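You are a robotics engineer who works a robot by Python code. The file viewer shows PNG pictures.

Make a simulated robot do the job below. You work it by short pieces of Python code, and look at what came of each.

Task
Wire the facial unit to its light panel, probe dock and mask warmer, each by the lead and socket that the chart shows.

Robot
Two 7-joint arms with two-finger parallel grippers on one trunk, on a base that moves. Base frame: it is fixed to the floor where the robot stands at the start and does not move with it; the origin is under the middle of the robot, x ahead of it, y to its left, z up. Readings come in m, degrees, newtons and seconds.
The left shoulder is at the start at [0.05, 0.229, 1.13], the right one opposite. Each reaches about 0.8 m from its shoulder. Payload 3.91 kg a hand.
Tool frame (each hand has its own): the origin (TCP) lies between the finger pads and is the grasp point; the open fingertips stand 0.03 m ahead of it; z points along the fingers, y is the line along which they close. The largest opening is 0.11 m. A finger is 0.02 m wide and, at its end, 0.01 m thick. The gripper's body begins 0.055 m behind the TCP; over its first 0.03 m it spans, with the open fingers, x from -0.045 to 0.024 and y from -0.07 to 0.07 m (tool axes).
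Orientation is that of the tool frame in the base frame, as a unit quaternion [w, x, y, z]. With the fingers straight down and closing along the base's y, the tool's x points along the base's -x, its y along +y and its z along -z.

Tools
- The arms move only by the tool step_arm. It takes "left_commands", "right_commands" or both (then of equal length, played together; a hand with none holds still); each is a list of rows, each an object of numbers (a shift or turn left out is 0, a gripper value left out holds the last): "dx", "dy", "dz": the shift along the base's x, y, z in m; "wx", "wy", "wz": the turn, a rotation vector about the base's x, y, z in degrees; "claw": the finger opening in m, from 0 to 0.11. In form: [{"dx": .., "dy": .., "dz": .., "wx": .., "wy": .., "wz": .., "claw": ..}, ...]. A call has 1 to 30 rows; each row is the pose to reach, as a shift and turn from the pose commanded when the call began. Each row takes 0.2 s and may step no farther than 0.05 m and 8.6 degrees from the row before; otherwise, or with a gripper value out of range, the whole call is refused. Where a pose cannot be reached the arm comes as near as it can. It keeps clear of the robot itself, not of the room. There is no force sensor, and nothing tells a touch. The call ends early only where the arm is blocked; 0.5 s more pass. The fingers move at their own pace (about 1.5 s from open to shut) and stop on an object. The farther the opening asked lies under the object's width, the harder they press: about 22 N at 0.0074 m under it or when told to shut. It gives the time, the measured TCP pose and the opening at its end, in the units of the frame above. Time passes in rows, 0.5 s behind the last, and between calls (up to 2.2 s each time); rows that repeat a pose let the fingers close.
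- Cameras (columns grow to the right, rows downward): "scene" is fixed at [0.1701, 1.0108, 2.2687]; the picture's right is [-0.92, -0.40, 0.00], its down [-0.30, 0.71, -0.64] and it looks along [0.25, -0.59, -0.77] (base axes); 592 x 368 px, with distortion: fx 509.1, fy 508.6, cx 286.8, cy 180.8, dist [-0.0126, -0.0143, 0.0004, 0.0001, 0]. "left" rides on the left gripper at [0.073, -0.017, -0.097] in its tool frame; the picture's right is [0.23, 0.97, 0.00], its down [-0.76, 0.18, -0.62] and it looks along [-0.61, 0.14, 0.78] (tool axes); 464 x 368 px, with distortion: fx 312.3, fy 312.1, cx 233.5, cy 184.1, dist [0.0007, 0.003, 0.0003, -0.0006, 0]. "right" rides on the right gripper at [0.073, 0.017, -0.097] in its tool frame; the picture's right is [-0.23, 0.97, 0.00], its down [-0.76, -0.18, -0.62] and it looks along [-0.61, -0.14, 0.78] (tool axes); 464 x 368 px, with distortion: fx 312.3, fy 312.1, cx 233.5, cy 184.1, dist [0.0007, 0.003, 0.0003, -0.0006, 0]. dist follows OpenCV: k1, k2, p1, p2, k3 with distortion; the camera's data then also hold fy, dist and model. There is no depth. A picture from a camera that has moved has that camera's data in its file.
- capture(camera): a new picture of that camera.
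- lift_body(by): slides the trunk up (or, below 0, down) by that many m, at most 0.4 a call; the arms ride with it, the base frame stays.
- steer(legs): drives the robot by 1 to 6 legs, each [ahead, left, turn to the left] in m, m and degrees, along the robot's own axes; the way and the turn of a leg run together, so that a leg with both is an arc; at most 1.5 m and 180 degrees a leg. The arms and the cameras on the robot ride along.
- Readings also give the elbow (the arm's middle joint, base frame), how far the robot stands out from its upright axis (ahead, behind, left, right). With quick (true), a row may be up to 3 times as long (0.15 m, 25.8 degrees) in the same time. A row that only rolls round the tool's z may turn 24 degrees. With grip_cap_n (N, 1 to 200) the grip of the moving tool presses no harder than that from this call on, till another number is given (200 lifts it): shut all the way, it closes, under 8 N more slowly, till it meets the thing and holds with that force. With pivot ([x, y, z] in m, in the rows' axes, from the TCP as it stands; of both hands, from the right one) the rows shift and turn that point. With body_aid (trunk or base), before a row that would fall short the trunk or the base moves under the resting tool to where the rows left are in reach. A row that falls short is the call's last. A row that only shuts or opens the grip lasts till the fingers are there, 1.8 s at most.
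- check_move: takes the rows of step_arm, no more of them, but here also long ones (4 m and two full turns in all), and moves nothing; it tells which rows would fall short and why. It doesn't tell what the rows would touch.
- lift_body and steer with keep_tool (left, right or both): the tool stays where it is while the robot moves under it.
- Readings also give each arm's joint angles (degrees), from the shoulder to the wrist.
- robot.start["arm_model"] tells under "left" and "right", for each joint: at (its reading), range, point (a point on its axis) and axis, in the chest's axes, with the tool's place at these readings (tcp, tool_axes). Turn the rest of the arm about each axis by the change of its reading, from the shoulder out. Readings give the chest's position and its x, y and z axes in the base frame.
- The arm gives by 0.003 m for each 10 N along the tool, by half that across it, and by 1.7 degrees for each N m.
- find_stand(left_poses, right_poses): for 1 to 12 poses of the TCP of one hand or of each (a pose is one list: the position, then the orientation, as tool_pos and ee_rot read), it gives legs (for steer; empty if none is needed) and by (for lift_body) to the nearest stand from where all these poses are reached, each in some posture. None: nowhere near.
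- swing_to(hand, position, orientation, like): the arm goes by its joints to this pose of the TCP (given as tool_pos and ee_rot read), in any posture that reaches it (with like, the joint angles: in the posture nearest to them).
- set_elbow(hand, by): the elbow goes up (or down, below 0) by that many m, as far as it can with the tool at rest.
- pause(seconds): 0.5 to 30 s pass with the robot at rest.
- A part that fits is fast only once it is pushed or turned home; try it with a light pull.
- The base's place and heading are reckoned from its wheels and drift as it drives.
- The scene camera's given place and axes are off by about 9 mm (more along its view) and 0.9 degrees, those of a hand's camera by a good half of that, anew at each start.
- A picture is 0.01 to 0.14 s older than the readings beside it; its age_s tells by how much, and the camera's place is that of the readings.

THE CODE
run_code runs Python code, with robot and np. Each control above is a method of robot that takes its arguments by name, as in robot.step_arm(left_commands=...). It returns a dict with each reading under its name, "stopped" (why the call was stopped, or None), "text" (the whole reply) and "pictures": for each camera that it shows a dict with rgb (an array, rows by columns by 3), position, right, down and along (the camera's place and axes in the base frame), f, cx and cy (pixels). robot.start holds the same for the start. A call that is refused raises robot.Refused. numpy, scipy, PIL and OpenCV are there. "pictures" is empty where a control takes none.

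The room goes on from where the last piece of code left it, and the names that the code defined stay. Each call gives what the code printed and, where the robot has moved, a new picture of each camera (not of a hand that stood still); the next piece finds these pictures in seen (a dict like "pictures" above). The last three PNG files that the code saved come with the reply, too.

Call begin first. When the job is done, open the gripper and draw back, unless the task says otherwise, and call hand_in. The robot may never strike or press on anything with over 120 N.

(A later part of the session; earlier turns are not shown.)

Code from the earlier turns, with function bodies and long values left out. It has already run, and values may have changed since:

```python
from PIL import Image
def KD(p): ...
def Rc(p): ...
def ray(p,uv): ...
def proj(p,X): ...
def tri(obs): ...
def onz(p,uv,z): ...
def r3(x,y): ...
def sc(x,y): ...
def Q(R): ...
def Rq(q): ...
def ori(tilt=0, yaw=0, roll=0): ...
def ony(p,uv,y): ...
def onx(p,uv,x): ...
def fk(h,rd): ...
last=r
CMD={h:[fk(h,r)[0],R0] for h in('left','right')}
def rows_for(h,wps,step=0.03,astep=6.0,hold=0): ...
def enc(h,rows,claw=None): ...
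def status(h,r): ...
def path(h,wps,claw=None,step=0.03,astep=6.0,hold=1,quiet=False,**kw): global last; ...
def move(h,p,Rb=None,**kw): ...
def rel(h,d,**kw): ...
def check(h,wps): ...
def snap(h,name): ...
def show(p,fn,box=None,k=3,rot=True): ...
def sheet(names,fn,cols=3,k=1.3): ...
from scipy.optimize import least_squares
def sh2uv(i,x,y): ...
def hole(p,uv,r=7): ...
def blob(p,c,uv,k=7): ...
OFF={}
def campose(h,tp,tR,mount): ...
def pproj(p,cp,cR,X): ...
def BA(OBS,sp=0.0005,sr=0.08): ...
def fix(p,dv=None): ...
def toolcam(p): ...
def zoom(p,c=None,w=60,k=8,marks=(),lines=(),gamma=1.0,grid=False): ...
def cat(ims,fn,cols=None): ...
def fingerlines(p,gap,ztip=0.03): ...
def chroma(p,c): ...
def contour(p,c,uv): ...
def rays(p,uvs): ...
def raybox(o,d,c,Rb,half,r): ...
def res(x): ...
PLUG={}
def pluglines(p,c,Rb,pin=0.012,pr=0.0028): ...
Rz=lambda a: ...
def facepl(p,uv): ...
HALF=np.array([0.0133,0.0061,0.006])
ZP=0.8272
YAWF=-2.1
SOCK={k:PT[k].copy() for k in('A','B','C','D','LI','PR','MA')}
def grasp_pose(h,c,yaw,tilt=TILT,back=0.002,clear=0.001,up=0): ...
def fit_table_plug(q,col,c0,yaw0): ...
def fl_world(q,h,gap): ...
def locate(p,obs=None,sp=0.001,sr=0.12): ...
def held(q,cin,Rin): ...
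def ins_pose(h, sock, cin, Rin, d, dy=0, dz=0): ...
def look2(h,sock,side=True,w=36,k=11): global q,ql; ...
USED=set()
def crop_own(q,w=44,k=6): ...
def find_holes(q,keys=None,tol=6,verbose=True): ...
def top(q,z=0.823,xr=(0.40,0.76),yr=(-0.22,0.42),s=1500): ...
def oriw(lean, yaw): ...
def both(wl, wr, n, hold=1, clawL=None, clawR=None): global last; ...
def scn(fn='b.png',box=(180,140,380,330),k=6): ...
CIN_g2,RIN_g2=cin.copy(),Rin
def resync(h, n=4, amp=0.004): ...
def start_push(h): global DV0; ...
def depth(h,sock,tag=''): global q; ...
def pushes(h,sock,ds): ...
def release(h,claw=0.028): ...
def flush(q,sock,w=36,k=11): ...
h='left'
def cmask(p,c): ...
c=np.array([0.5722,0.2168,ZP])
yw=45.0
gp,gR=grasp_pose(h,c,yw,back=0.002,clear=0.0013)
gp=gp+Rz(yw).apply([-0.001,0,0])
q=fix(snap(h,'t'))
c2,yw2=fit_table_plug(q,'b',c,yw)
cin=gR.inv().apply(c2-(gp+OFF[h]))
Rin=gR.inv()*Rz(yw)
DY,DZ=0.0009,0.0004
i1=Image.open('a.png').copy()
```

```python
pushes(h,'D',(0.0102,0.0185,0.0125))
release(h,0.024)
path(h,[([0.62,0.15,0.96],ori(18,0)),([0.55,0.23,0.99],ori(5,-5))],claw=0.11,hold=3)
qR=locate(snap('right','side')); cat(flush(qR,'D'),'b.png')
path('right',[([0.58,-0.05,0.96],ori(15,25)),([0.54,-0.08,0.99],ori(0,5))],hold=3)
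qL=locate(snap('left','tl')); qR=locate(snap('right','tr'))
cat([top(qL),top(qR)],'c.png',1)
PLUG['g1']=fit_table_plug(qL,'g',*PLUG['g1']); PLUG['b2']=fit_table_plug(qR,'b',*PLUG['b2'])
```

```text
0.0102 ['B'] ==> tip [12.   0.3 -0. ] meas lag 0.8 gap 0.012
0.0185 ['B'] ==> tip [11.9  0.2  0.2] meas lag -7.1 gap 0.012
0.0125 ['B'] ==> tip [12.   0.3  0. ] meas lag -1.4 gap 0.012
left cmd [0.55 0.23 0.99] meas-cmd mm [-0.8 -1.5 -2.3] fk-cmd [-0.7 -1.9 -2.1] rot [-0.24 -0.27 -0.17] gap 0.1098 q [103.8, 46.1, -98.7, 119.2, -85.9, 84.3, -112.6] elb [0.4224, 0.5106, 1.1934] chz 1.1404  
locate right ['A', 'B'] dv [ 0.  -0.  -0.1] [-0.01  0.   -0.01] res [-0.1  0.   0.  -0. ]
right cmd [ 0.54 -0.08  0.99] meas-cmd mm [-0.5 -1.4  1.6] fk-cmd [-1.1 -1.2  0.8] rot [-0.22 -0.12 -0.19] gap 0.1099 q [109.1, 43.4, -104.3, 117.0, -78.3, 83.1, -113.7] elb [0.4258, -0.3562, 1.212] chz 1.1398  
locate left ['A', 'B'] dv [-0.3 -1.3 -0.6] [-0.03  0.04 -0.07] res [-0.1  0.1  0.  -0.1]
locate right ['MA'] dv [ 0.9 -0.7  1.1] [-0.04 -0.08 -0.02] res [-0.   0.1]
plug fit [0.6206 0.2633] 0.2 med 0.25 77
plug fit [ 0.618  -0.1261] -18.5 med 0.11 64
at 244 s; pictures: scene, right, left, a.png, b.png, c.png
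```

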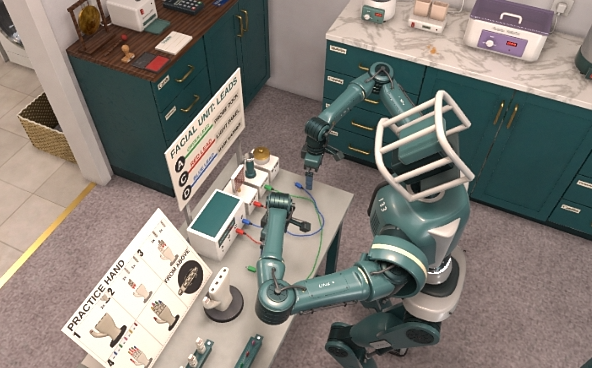

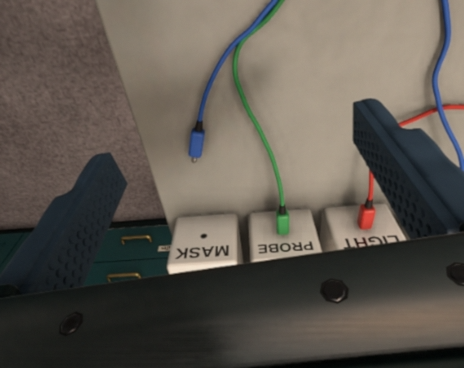

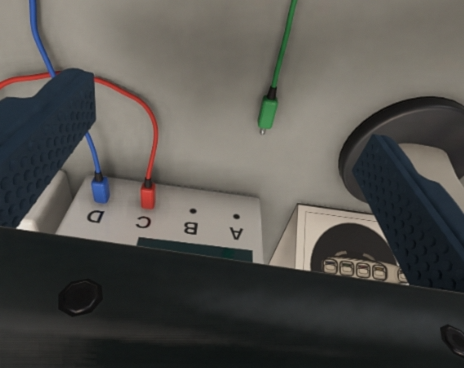

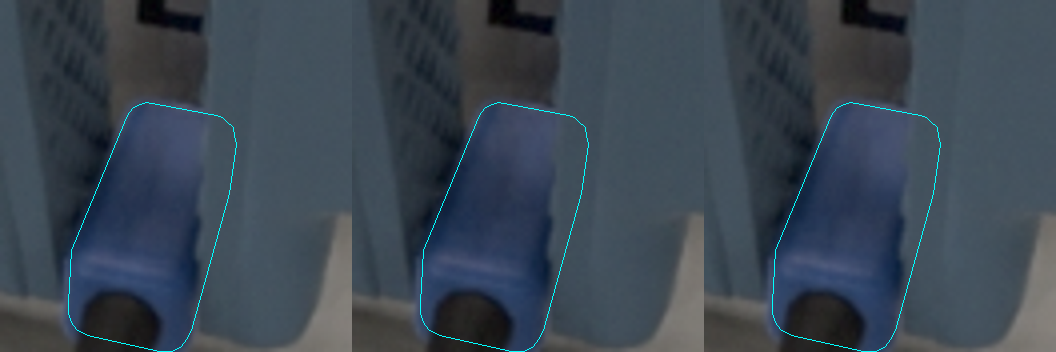

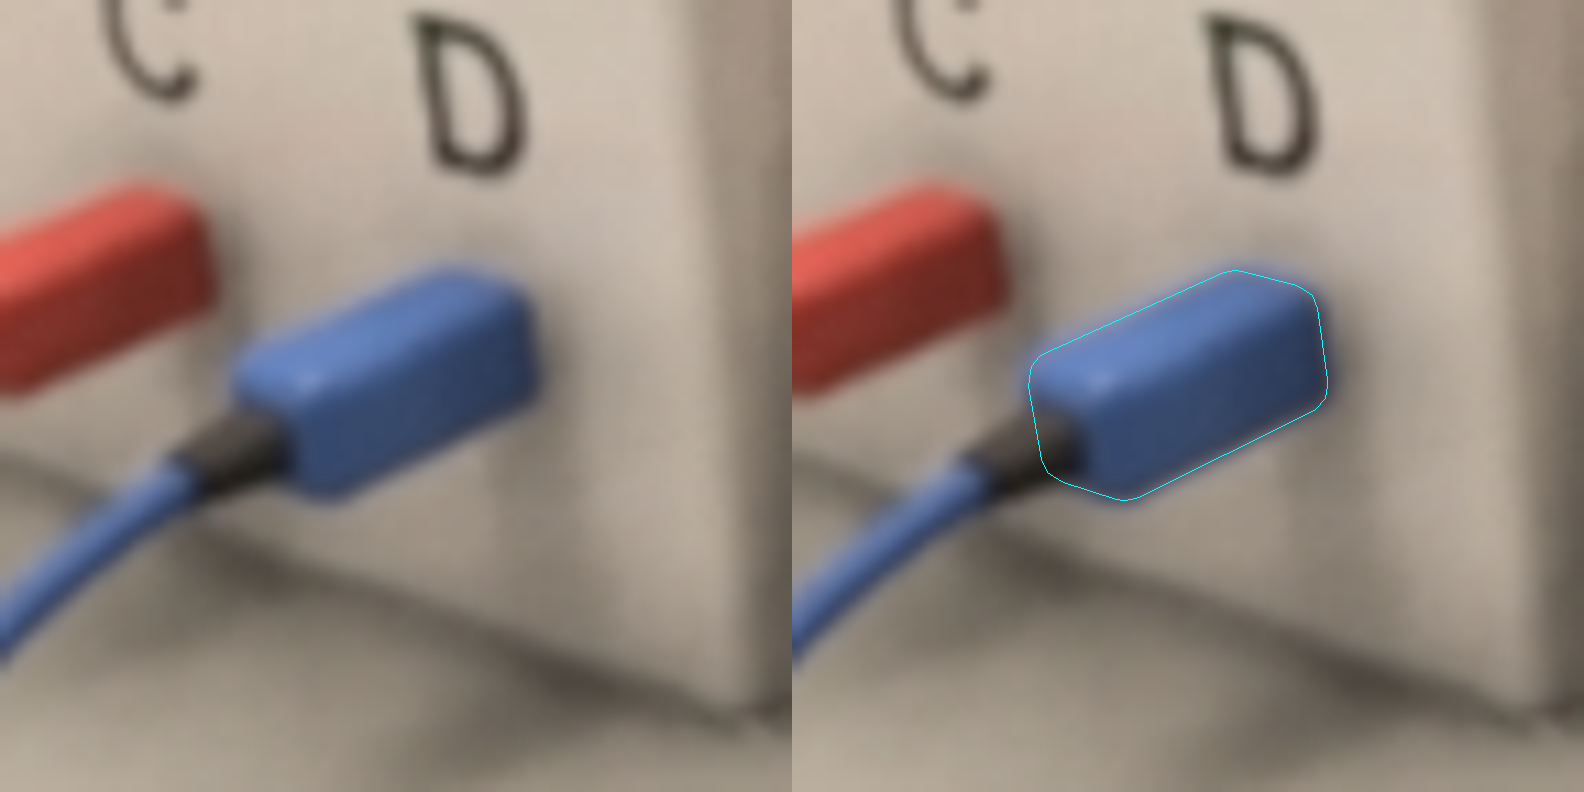

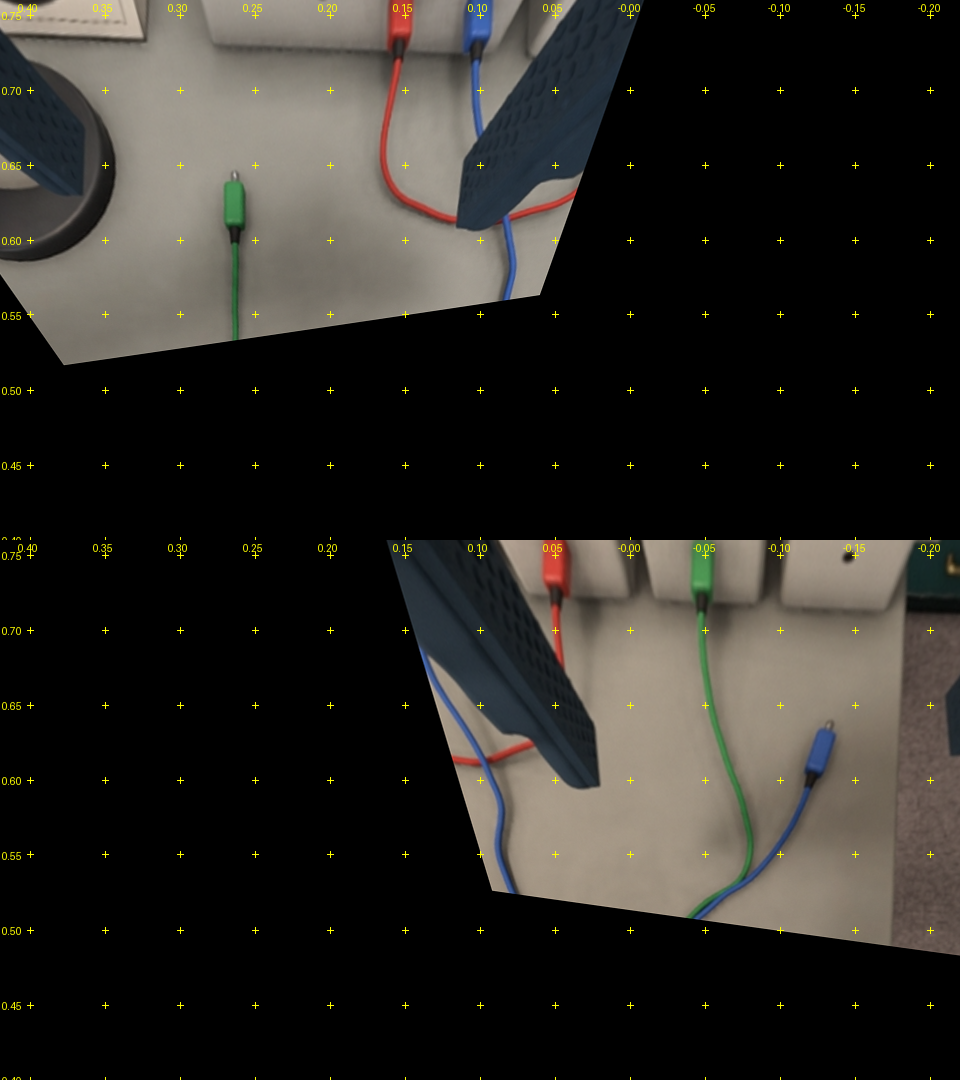

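```python
G={}
for h,k in(('left','g1'),('right','b2')):
    c,yw=PLUG[k]; gp,gR=grasp_pose(h,c,yw,back=0.002)
    path(h,[(gp+Rz(yw).apply([-0.02,0,0.07]),gR),(gp+Rz(yw).apply([-0.008,0,0.03]),gR)],claw=0.03,step=0.02,hold=4)
    q=fix(snap(h,'t')); c2,yw2=fit_table_plug(q,k[0],c,yw); G[h]=(c,yw,c2,yw2,zoom(q,proj(q,c)[0],w=70,k=5,lines=pluglines(q,c2,Rz(yw2),0.011)))
cat([G[h][4] for h in G],'a.png')
```

```text
left cmd [0.6012 0.2645 0.8834] meas-cmd mm [ 1.4 -0.9 -1.3] fk-cmd [-0.4 -0.3 -1.4] rot [-0.    0.08 -0.22] gap 0.0298 q [92.3, 49.8, -108.3, 117.5, -116.4, 68.4, -105.2] elb [0.4101, 0.5246, 1.1397] chz 1.1398  
plug fit [0.62   0.2628] 0.1 med 0.07 148
right cmd [ 0.5986 -0.1181  0.8835] meas-cmd mm [ 0.2 -0.5  0.9] fk-cmd [ 0.9 -0.5  0.7] rot [-0.12  0.06 -0.03] gap 0.0298 q [98.9, 43.4, -116.6, 116.5, -114.5, 70.5, -81.9] elb [0.4329, -0.3583, 1.1739] chz 1.1443  
plug fit [ 0.6142 -0.1262] -19.7 med 0.19 116
at 249 s; pictures: scene, right, left, a.png
```

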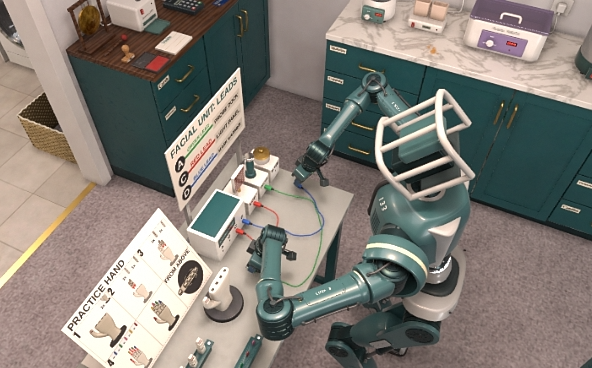

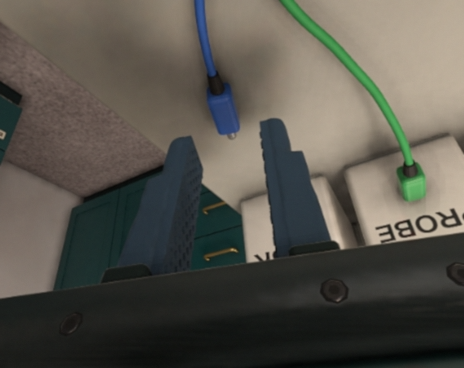

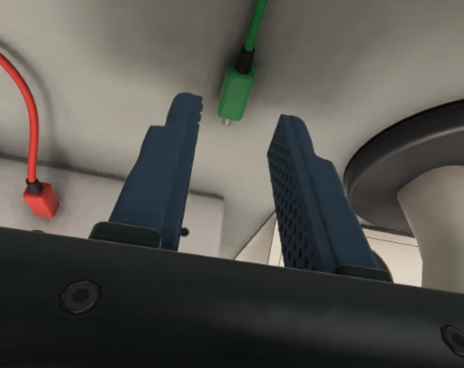

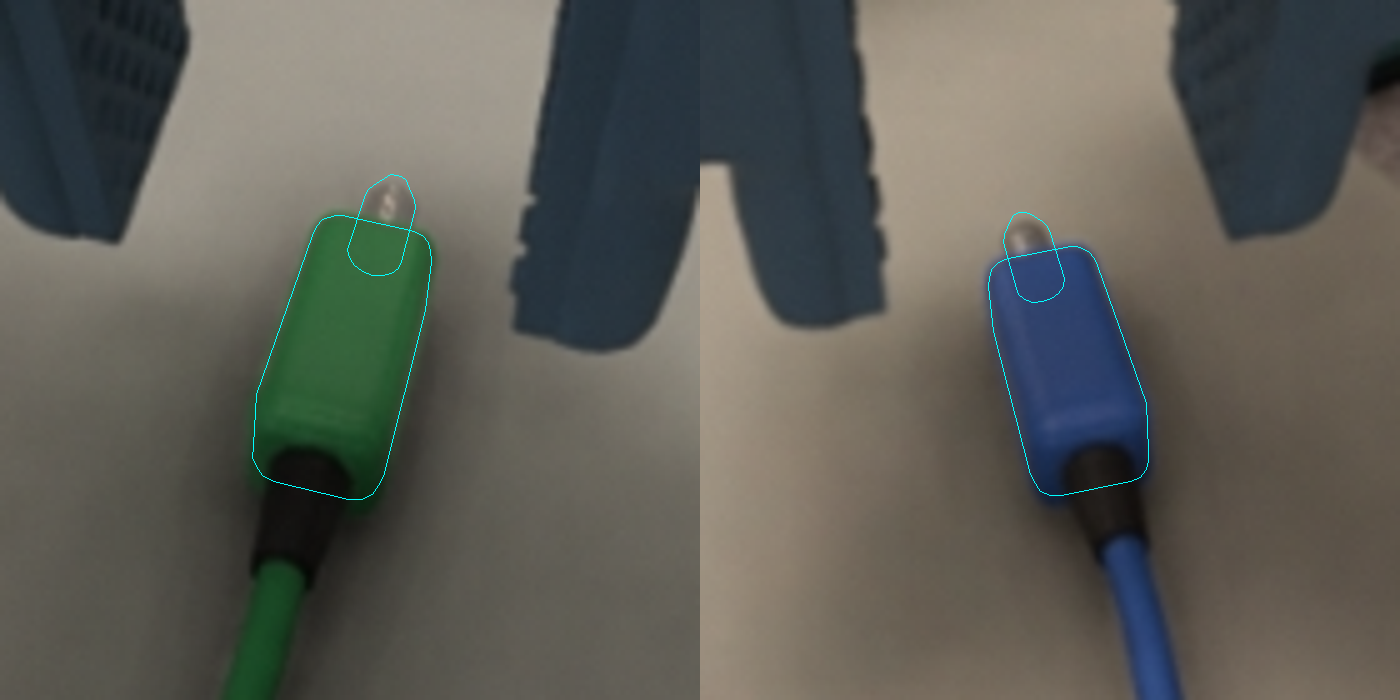

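```python
CC={'left':(np.array([0.6195,0.2628,ZP]),0.1),'right':(np.array([0.6160,-0.1265,ZP]),-19.0)}
GP={}
ims=[]
for h,k in(('left','g1'),('right','b2')):
    c,yw=CC[h]; gp,gR=grasp_pose(h,c,yw,back=0.0025,clear=0.0013 if h=='left' else 0.0005)
    path(h,[(gp+[0,0,0.018],gR),(gp,gR)],claw=0.024,step=0.007,hold=2)
    q=fix(snap(h,'t')); c2,yw2=fit_table_plug(q,k[0],c,yw); print(gR.inv().apply(c2-(gp+OFF[h])))
    GP[h]=(gp,gR,c2,yw); ims.append(zoom(q,proj(q,c)[0],w=70,k=5,lines=pluglines(q,c2,Rz(yw2),0.011),gamma=0.8))
cat(ims,'a.png')
```

```text
left cmd [0.6075 0.264  0.8537] meas-cmd mm [ 0.5 -1.5 -0.8] fk-cmd [ 0.8 -0.4  0. ] rot [ 0.09 -0.04  0.03] gap 0.0237 q [88.3, 48.1, -109.7, 114.2, -120.5, 65.2, -104.3] elb [0.4193, 0.5173, 1.1323] chz 1.1443  
plug fit [0.6201 0.2629] -0.0 med 0.1 168
[-0.0034  0.0001  0.0295]
right cmd [ 0.6038 -0.1207  0.853 ] meas-cmd mm [-1.  -1.2 -0.4] fk-cmd [-0.4  0.4  0.1] rot [-0.16  0.05  0.03] gap 0.0236 q [94.9, 42.2, -117.9, 113.7, -118.4, 68.0, -80.5] elb [0.4391, -0.3527, 1.1561] chz 1.1443  
plug fit [ 0.6158 -0.1275] -19.3 med 0.17 119
[-0.0033 -0.001   0.0286]
at 252 s; pictures: scene, right, left, a.png
```

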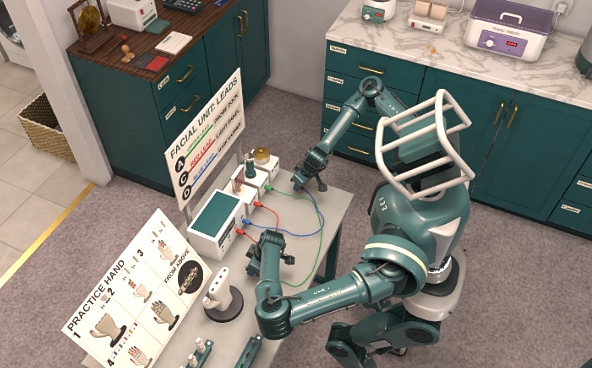

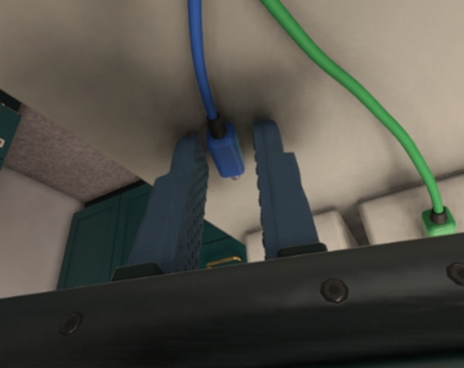

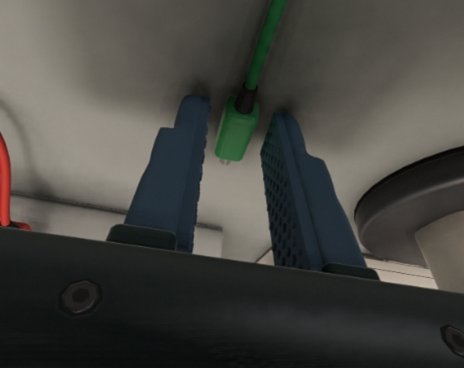

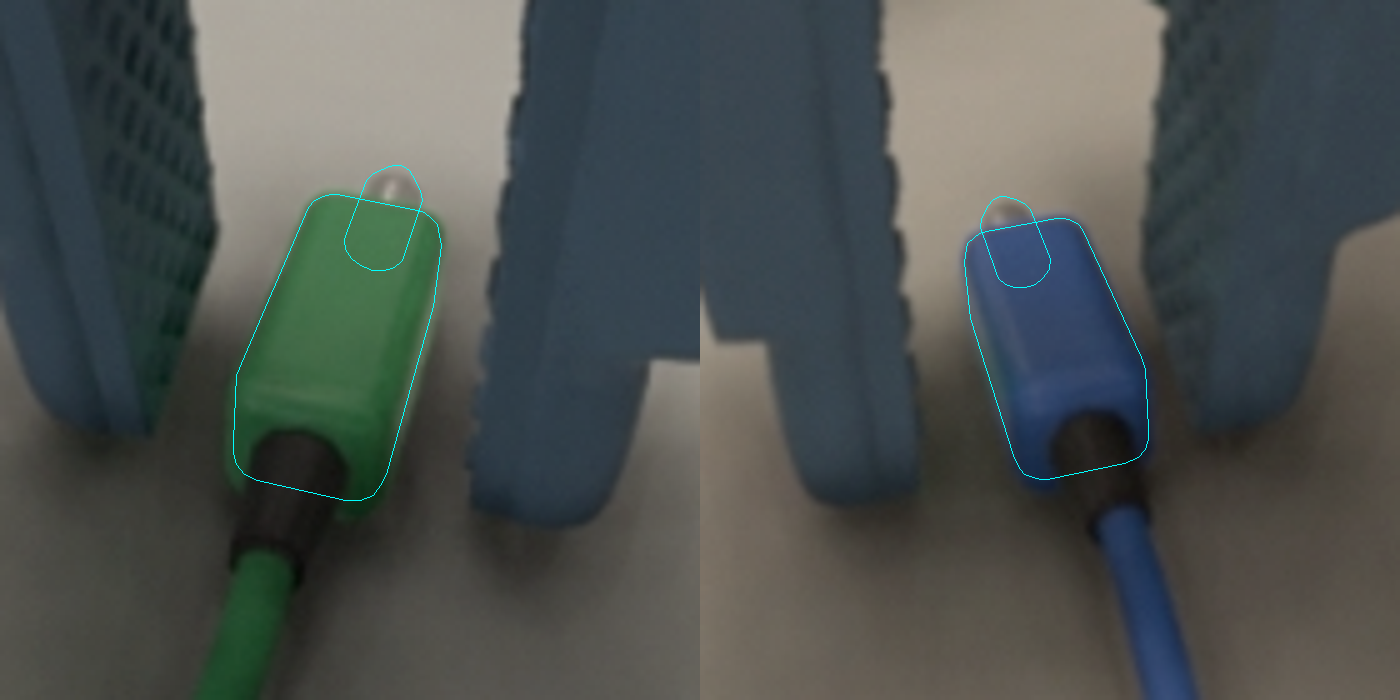

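```python
move('right',GP['right'][0]+Rz(-19).apply([0,-0.0012,0]),hold=1,quiet=True)
INH={}
for h in('left','right'):
    gp,gR,c2,yw=GP[h]; move(h,CMD[h][0],gR,claw=0.0,hold=4)
    ci=gR.inv().apply(c2-(gp+OFF[h])); ci[1]=0.0002 if h=='left' else CIN_g2[1]; INH[h]=(ci,gR.inv()*Rz(yw))
h='right'; cin,Rin=INH[h]
rel(h,[0,0,0.07],step=0.012,hold=0,quiet=True)
path(h,[ins_pose(h,'MA',cin,Rin,-0.03,0.0,0.03),ins_pose(h,'MA',cin,Rin,-0.012,0.003,0.0)],step=0.01,hold=3)
look2(h,'MA',side=False); scn('c.png')
```

```text
left cmd [0.6075 0.264  0.8537] meas-cmd mm [ 0.4 -1.4 -0.7] fk-cmd [ 0.  -0.9 -0. ] rot [-0.    0.08 -0.1 ] gap 0.012 q [88.3, 48.1, -109.7, 114.3, -120.4, 65.2, -104.4] elb [0.4193, 0.5173, 1.1323] chz 1.1443  
right cmd [ 0.6034 -0.1219  0.853 ] meas-cmd mm [-0.7 -0.7  0.4] fk-cmd [ 0.3 -0.9  0.4] rot [-0.16  0.05  0.03] gap 0.0119 q [95.0, 42.6, -118.0, 113.8, -118.5, 67.9, -80.7] elb [0.4372, -0.3572, 1.1539] chz 1.1443  
right cmd [ 0.6642 -0.1301  0.882 ] meas-cmd mm [-1.  -1.8  0.5] fk-cmd [-0.   0.1 -0.2] rot [ 0.02 -0.17  0.01] gap 0.0119 q [98.2, 43.2, -115.5, 103.2, -108.6, 60.7, -110.9] elb [0.437, -0.3599, 1.1642] chz 1.14  
no holes
model tip - socket (face frame) mm [-12.   3.   0.]
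at 260 s; pictures: scene, right, left, a.png, b.png, c.png
```

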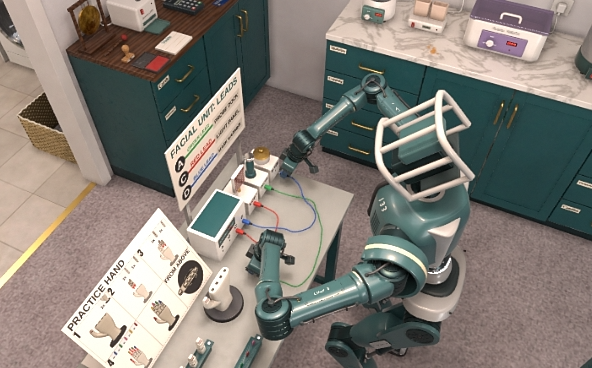

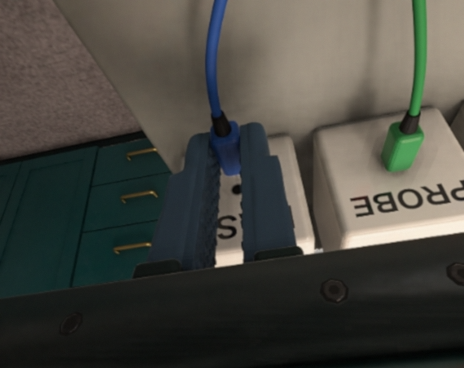

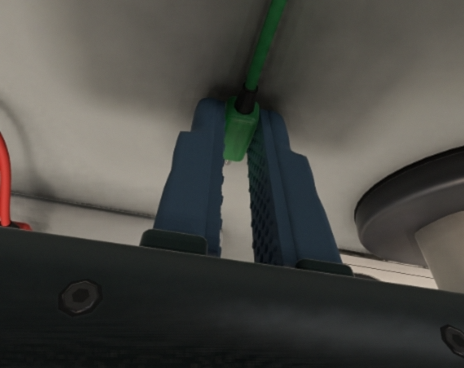

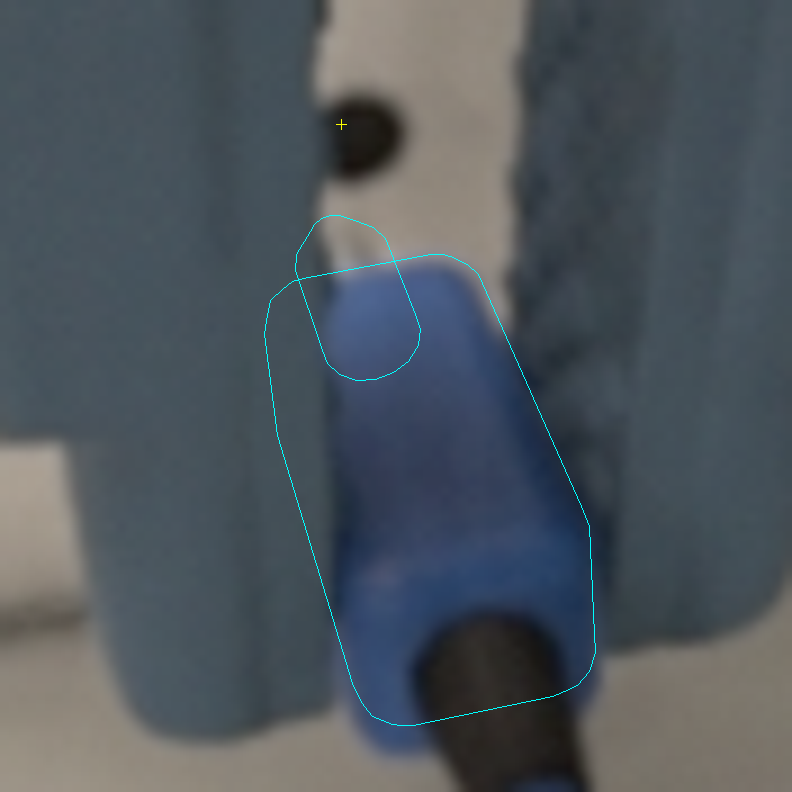

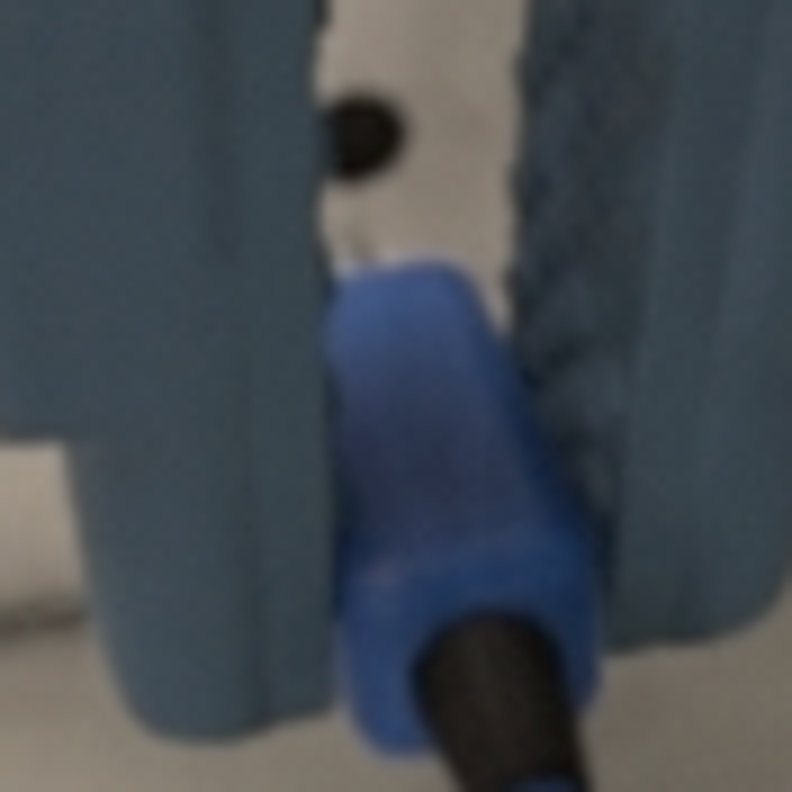

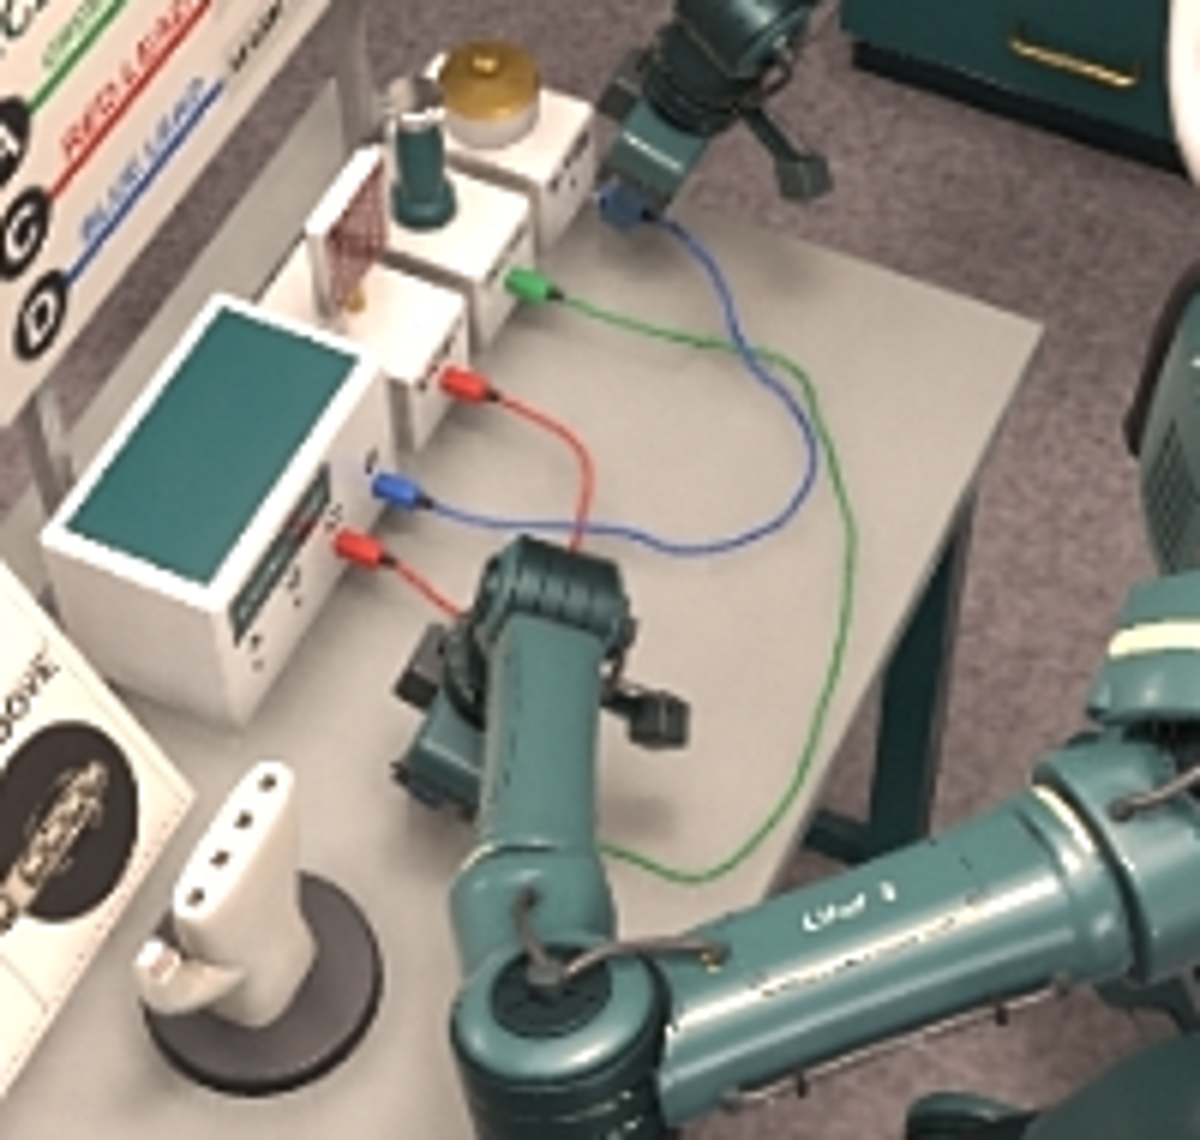

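```python
cin=cin+CMD[h][1].inv().apply([0,0,-0.0009])
DY,DZ=-0.0009,-0.0007
path(h,[ins_pose(h,'MA',cin,Rin,-0.006,DY,DZ),ins_pose(h,'MA',cin,Rin,-0.002,DY,DZ)],step=0.002,hold=2)
USED.add('MA'); look2(h,'MA',side=False)
```

```text
right cmd [ 0.674  -0.1344  0.8822] meas-cmd mm [ 0.3 -1.7  0.7] fk-cmd [ 0.2 -0.6 -0.3] rot [ 0.02 -0.17  0.01] gap 0.0119 q [97.9, 42.9, -115.2, 100.8, -107.6, 60.2, -113.1] elb [0.4386, -0.357, 1.1628] chz 1.14  
no holes
model tip - socket (face frame) mm [-2.  -0.9 -0.7]
at 261 s; pictures: scene, right, a.png, b.png
```

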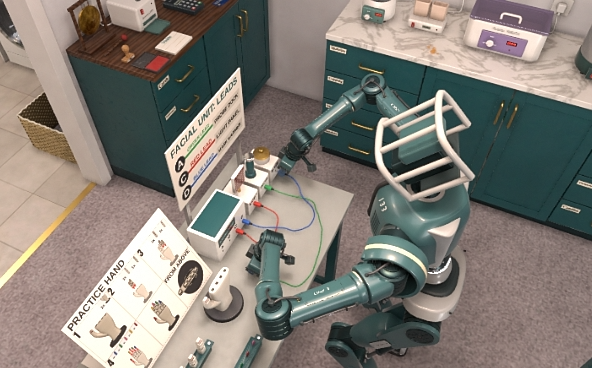

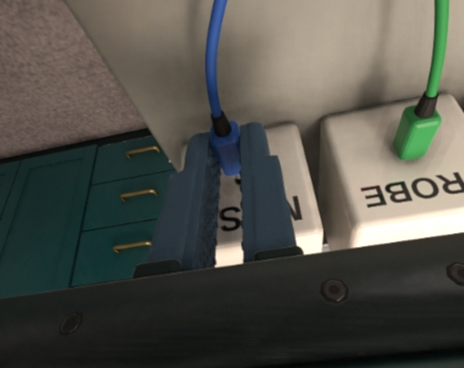

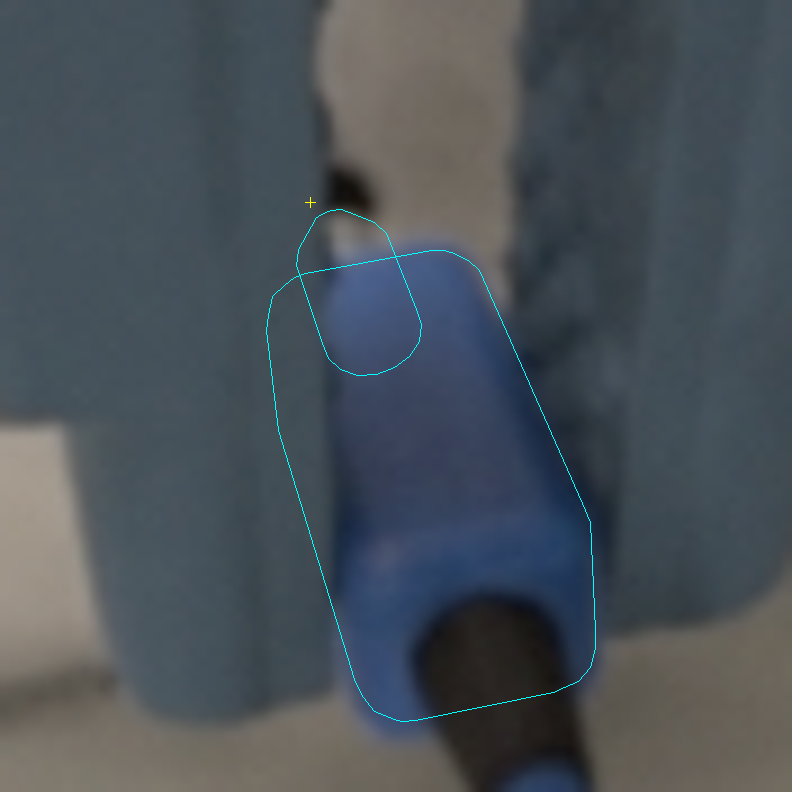

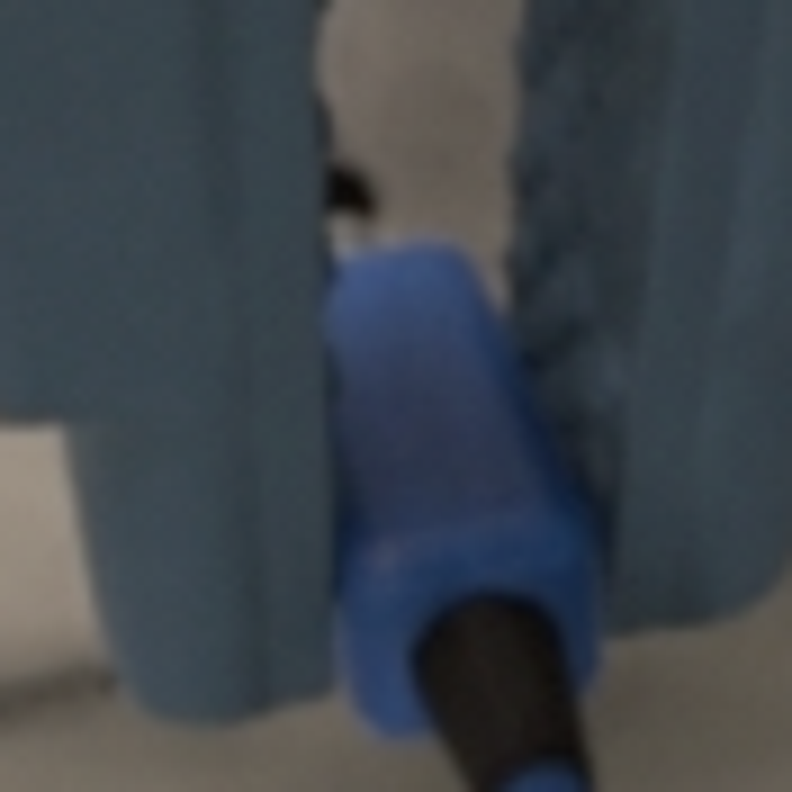

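```python
path(h,[ins_pose(h,'MA',cin,Rin,0.004,DY,DZ)],step=0.0015,hold=2)
look2(h,'MA',side=False)
```

```text
right cmd [ 0.68   -0.1346  0.8822] meas-cmd mm [-0.4 -1.3 -0.7] fk-cmd [-0.4 -0.3 -0.5] rot [0.02 0.08 0.01] gap 0.0119 q [97.6, 42.3, -114.9, 99.2, -106.7, 60.0, -114.4] elb [0.4388, -0.3545, 1.1641] chz 1.14  
no holes
model tip - socket (face frame) mm [ 4.  -0.9 -0.7]
at 263 s; pictures: scene, right, a.png, b.png
```

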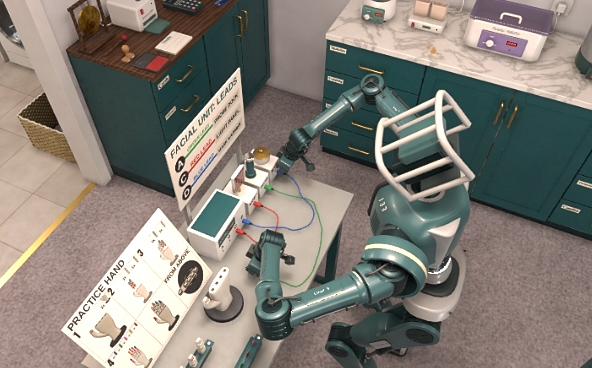

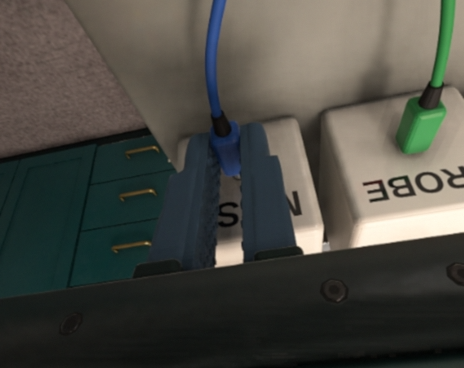

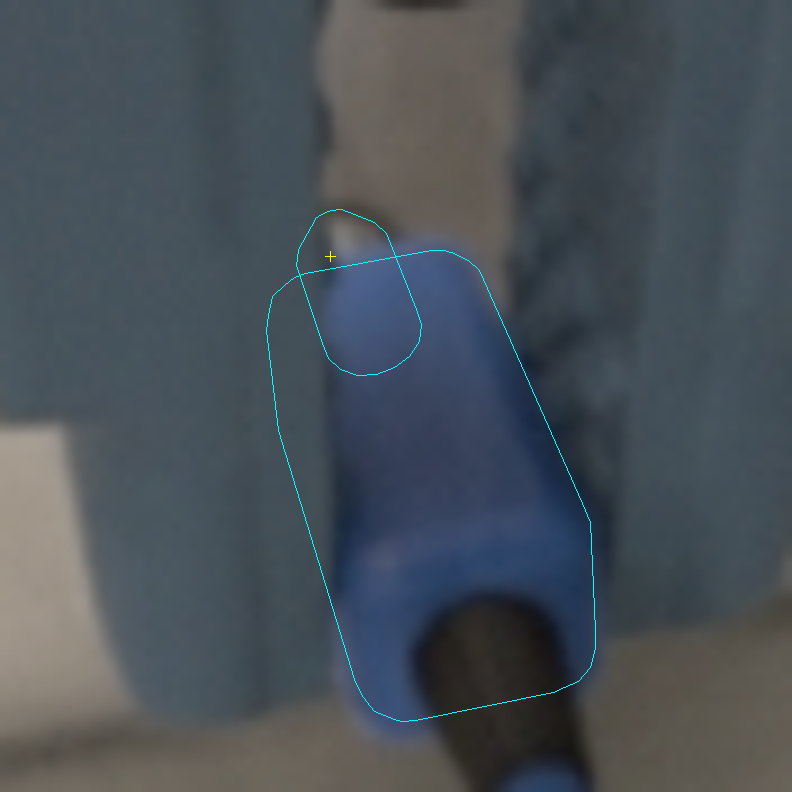

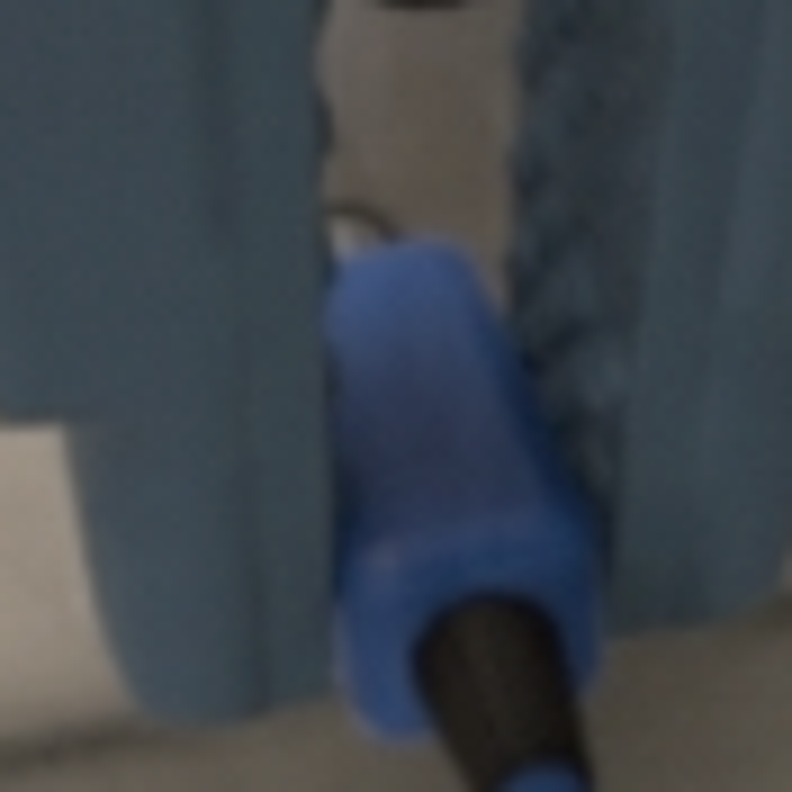

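```python
def push_lm(h,sock,ds,lsock,col,ref):
    global q
    qr,dref=ref; Xc=SOCK[lsock]+Rz(YAWF).apply([-HALF[0],0,0]); uv=blob(qr,col,proj(qr,Xc)[0])[0]; o,dd=ray(qr,uv); X=o+dd*((Xc-o)@dd); ax=Rz(YAWF).apply([1,0,0]); ims=[]
    for d in ds:
        move(h,*ins_pose(h,sock,cin,Rin,d,DY,DZ),step=0.0015,hold=2,quiet=True)
        p=snap(h,'own'); u=blob(p,col,proj(qr,X-ax*(min(d,0.012)-dref)*0.8)[0])[0]
        t=least_squares(lambda t:proj(qr,X-ax*t[0])[0]-u,[0.005],x_scale=1e-3)
        print(d,'depth',round((dref+t.x[0])*1e3,1),'res',t.fun.round(1),'meas lag',round((last[h+'_tool_pos'][0]-CMD[h][0][0]-OFF[h][0])*1e3,1),'gap',last[h+'_finger_gap'])
        q=fix(p); ims.append(crop_own(q,k=4))
    cat(ims,'a.png')
REF=(q,0.003)
push_lm(h,'MA',(0.009,0.013,0.016,0.018,0.0195),'PR','g',REF)
```

```text
0.009 depth 5.6 res [0. 0.] meas lag -3.5 gap 0.0119
0.013 depth 9.4 res [0.3 0.1] meas lag -3.0 gap 0.0119
0.016 depth 11.9 res [0.4 0.2] meas lag -4.7 gap 0.0119
0.018 depth 12.0 res [0.4 0.2] meas lag -6.5 gap 0.0119
0.0195 depth 12.1 res [0.4 0.2] meas lag -7.9 gap 0.0119
at 268 s; pictures: scene, right, a.png
```

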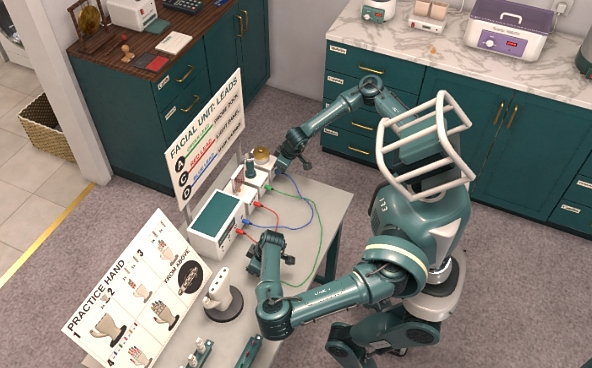

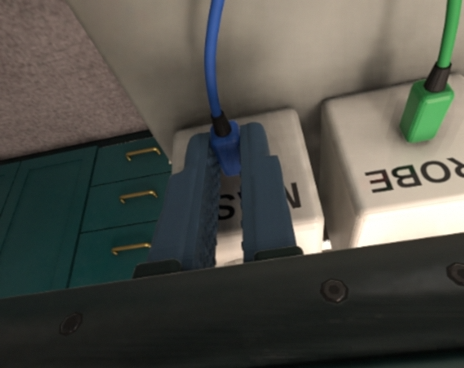

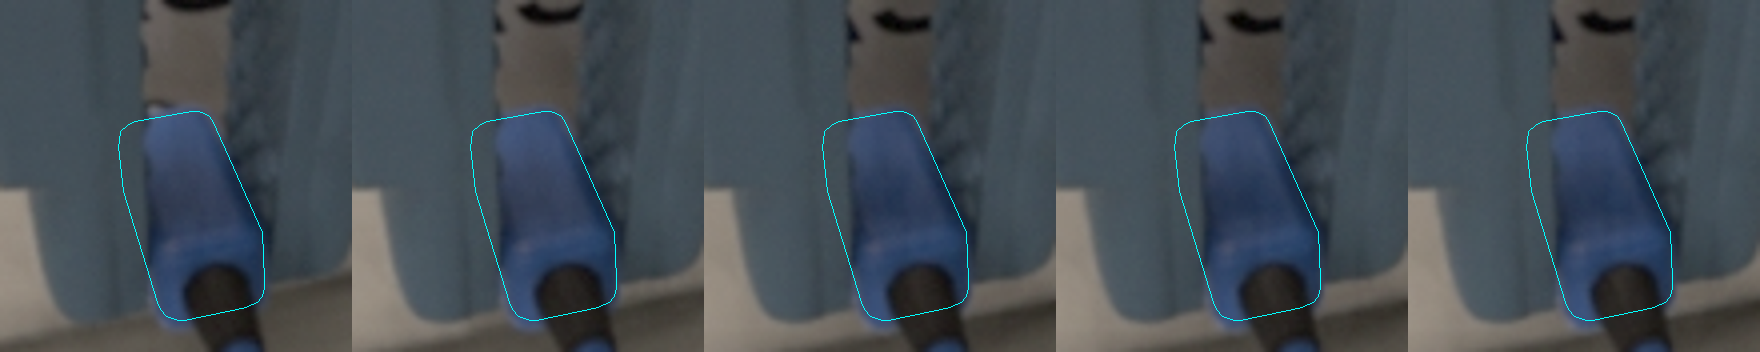

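```python
push_lm(h,'MA',(0.0102,0.018,0.0122),'PR','g',REF)
release(h)
path(h,[([0.60,-0.12,0.97],ori(18,0))],claw=0.11,hold=1)
h='left'; cin,Rin=INH[h]; USED.add('A')
rel(h,[0,0,0.032],step=0.01,hold=0,quiet=True)
DY,DZ=0.0005,0.0002
path(h,[ins_pose(h,'A',cin,Rin,-0.03,DY,DZ),ins_pose(h,'A',cin,Rin,-0.006,DY,DZ)],step=0.01,hold=3)
look2(h,'A',side=False)
```

```text
0.0102 depth 11.9 res [0.4 0.2] meas lag 0.8 gap 0.0119
0.018 depth 12.1 res [0.5 0.2] meas lag -6.5 gap 0.0119
0.0122 depth 11.9 res [0.2 0.1] meas lag -1.0 gap 0.0119
right cmd [ 0.6  -0.12  0.97] meas-cmd mm [-0.9 -1.8 -1. ] fk-cmd [-0.4 -2.2 -1.2] rot [-0.24  0.05  0.08] gap 0.1101 q [107.2, 49.9, -110.0, 118.7, -100.7, 72.5, -109.6] elb [0.4043, -0.3818, 1.2045] chz 1.148  
left cmd [0.685  0.255  0.8835] meas-cmd mm [-0.8 -2.8  0.8] fk-cmd [-0.6 -2.3 -0.2] rot [ 0.01 -0.28  0.01] gap 0.012 q [89.5, 40.8, -105.0, 97.6, -110.9, 64.1, -118.4] elb [0.448, 0.4864, 1.1404] chz 1.148  
locate left ['B'] dv [ 0.3 -1.1  0.8] [-0.02 -0.01 -0.01] res [-0.  0.]
model tip - socket (face frame) mm [-5.7 -0.6  1. ]
at 280 s; pictures: scene, right, left, a.png, b.png
```

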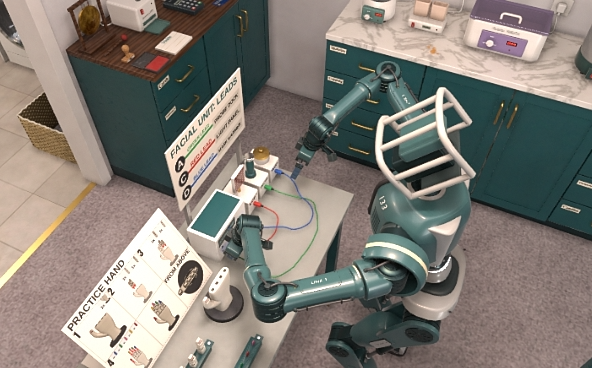

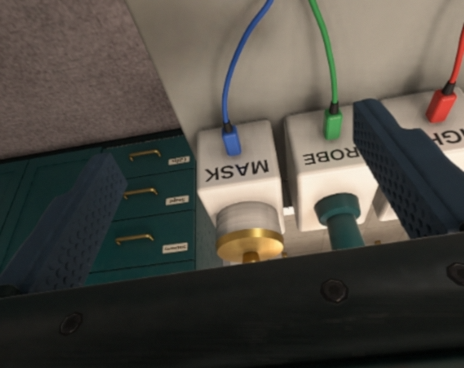

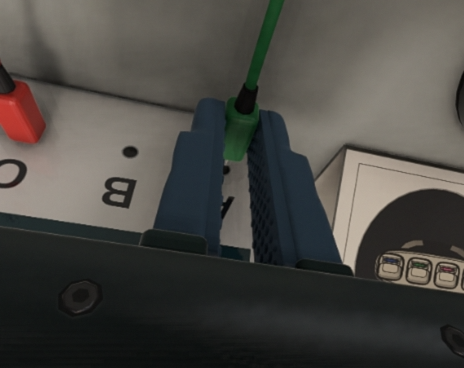

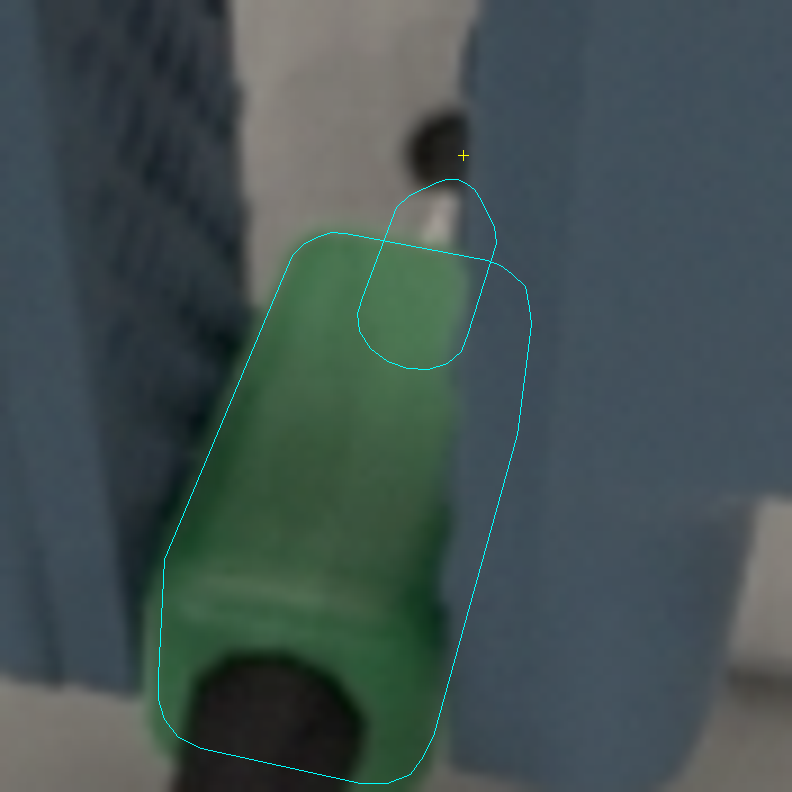

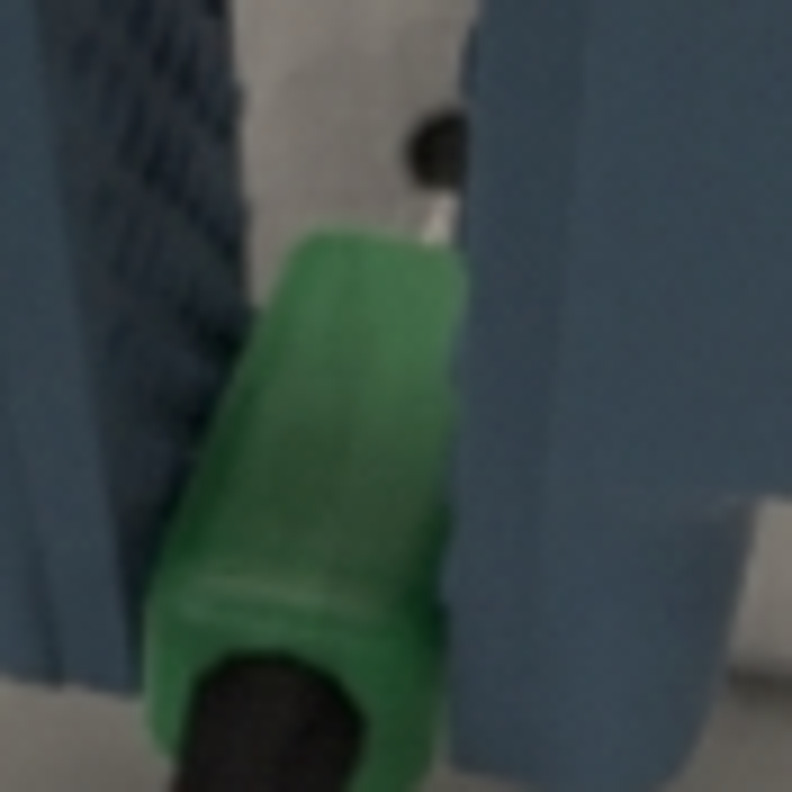

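```python
DY,DZ=0.0013,-0.0006
path(h,[ins_pose(h,'A',cin,Rin,-0.002,DY,DZ)],step=0.0015,hold=2)
look2(h,'A',side=False); i1=Image.open('a.png').copy()
path(h,[ins_pose(h,'A',cin,Rin,0.0035,DY,DZ)],step=0.0015,hold=2)
look2(h,'A',side=False); cat([i1,Image.open('a.png').copy()],'a.png')
```

```text
left cmd [0.689  0.2556 0.8827] meas-cmd mm [-0.4 -1.1  0.1] fk-cmd [-0.1 -2.1 -0.5] rot [ 0.01 -0.28  0.01] gap 0.012 q [89.3, 40.4, -104.9, 96.4, -110.6, 63.8, -119.3] elb [0.4479, 0.4831, 1.1398] chz 1.148  
locate left ['B'] dv [ 0.2 -0.5  0.5] [-0.01 -0.01 -0.  ] res [-0.  0.]
model tip - socket (face frame) mm [-1.8  0.8 -0.1]
left cmd [0.6945 0.2554 0.8827] meas-cmd mm [-2.2 -1.7 -1.1] fk-cmd [-1.1 -2.3 -0.9] rot [-0.08 -0.28 -0.12] gap 0.012 q [89.1, 39.9, -104.7, 95.1, -110.1, 63.5, -120.2] elb [0.4493, 0.4841, 1.1372] chz 1.148  
locate left ['B'] dv [-0.4 -1.4  0. ] [-0.01  0.   -0.02] res [-0. -0.]
model tip - socket (face frame) mm [ 3.1 -0.2 -0.6]
at 282 s; pictures: scene, left, b.png, a.png
```

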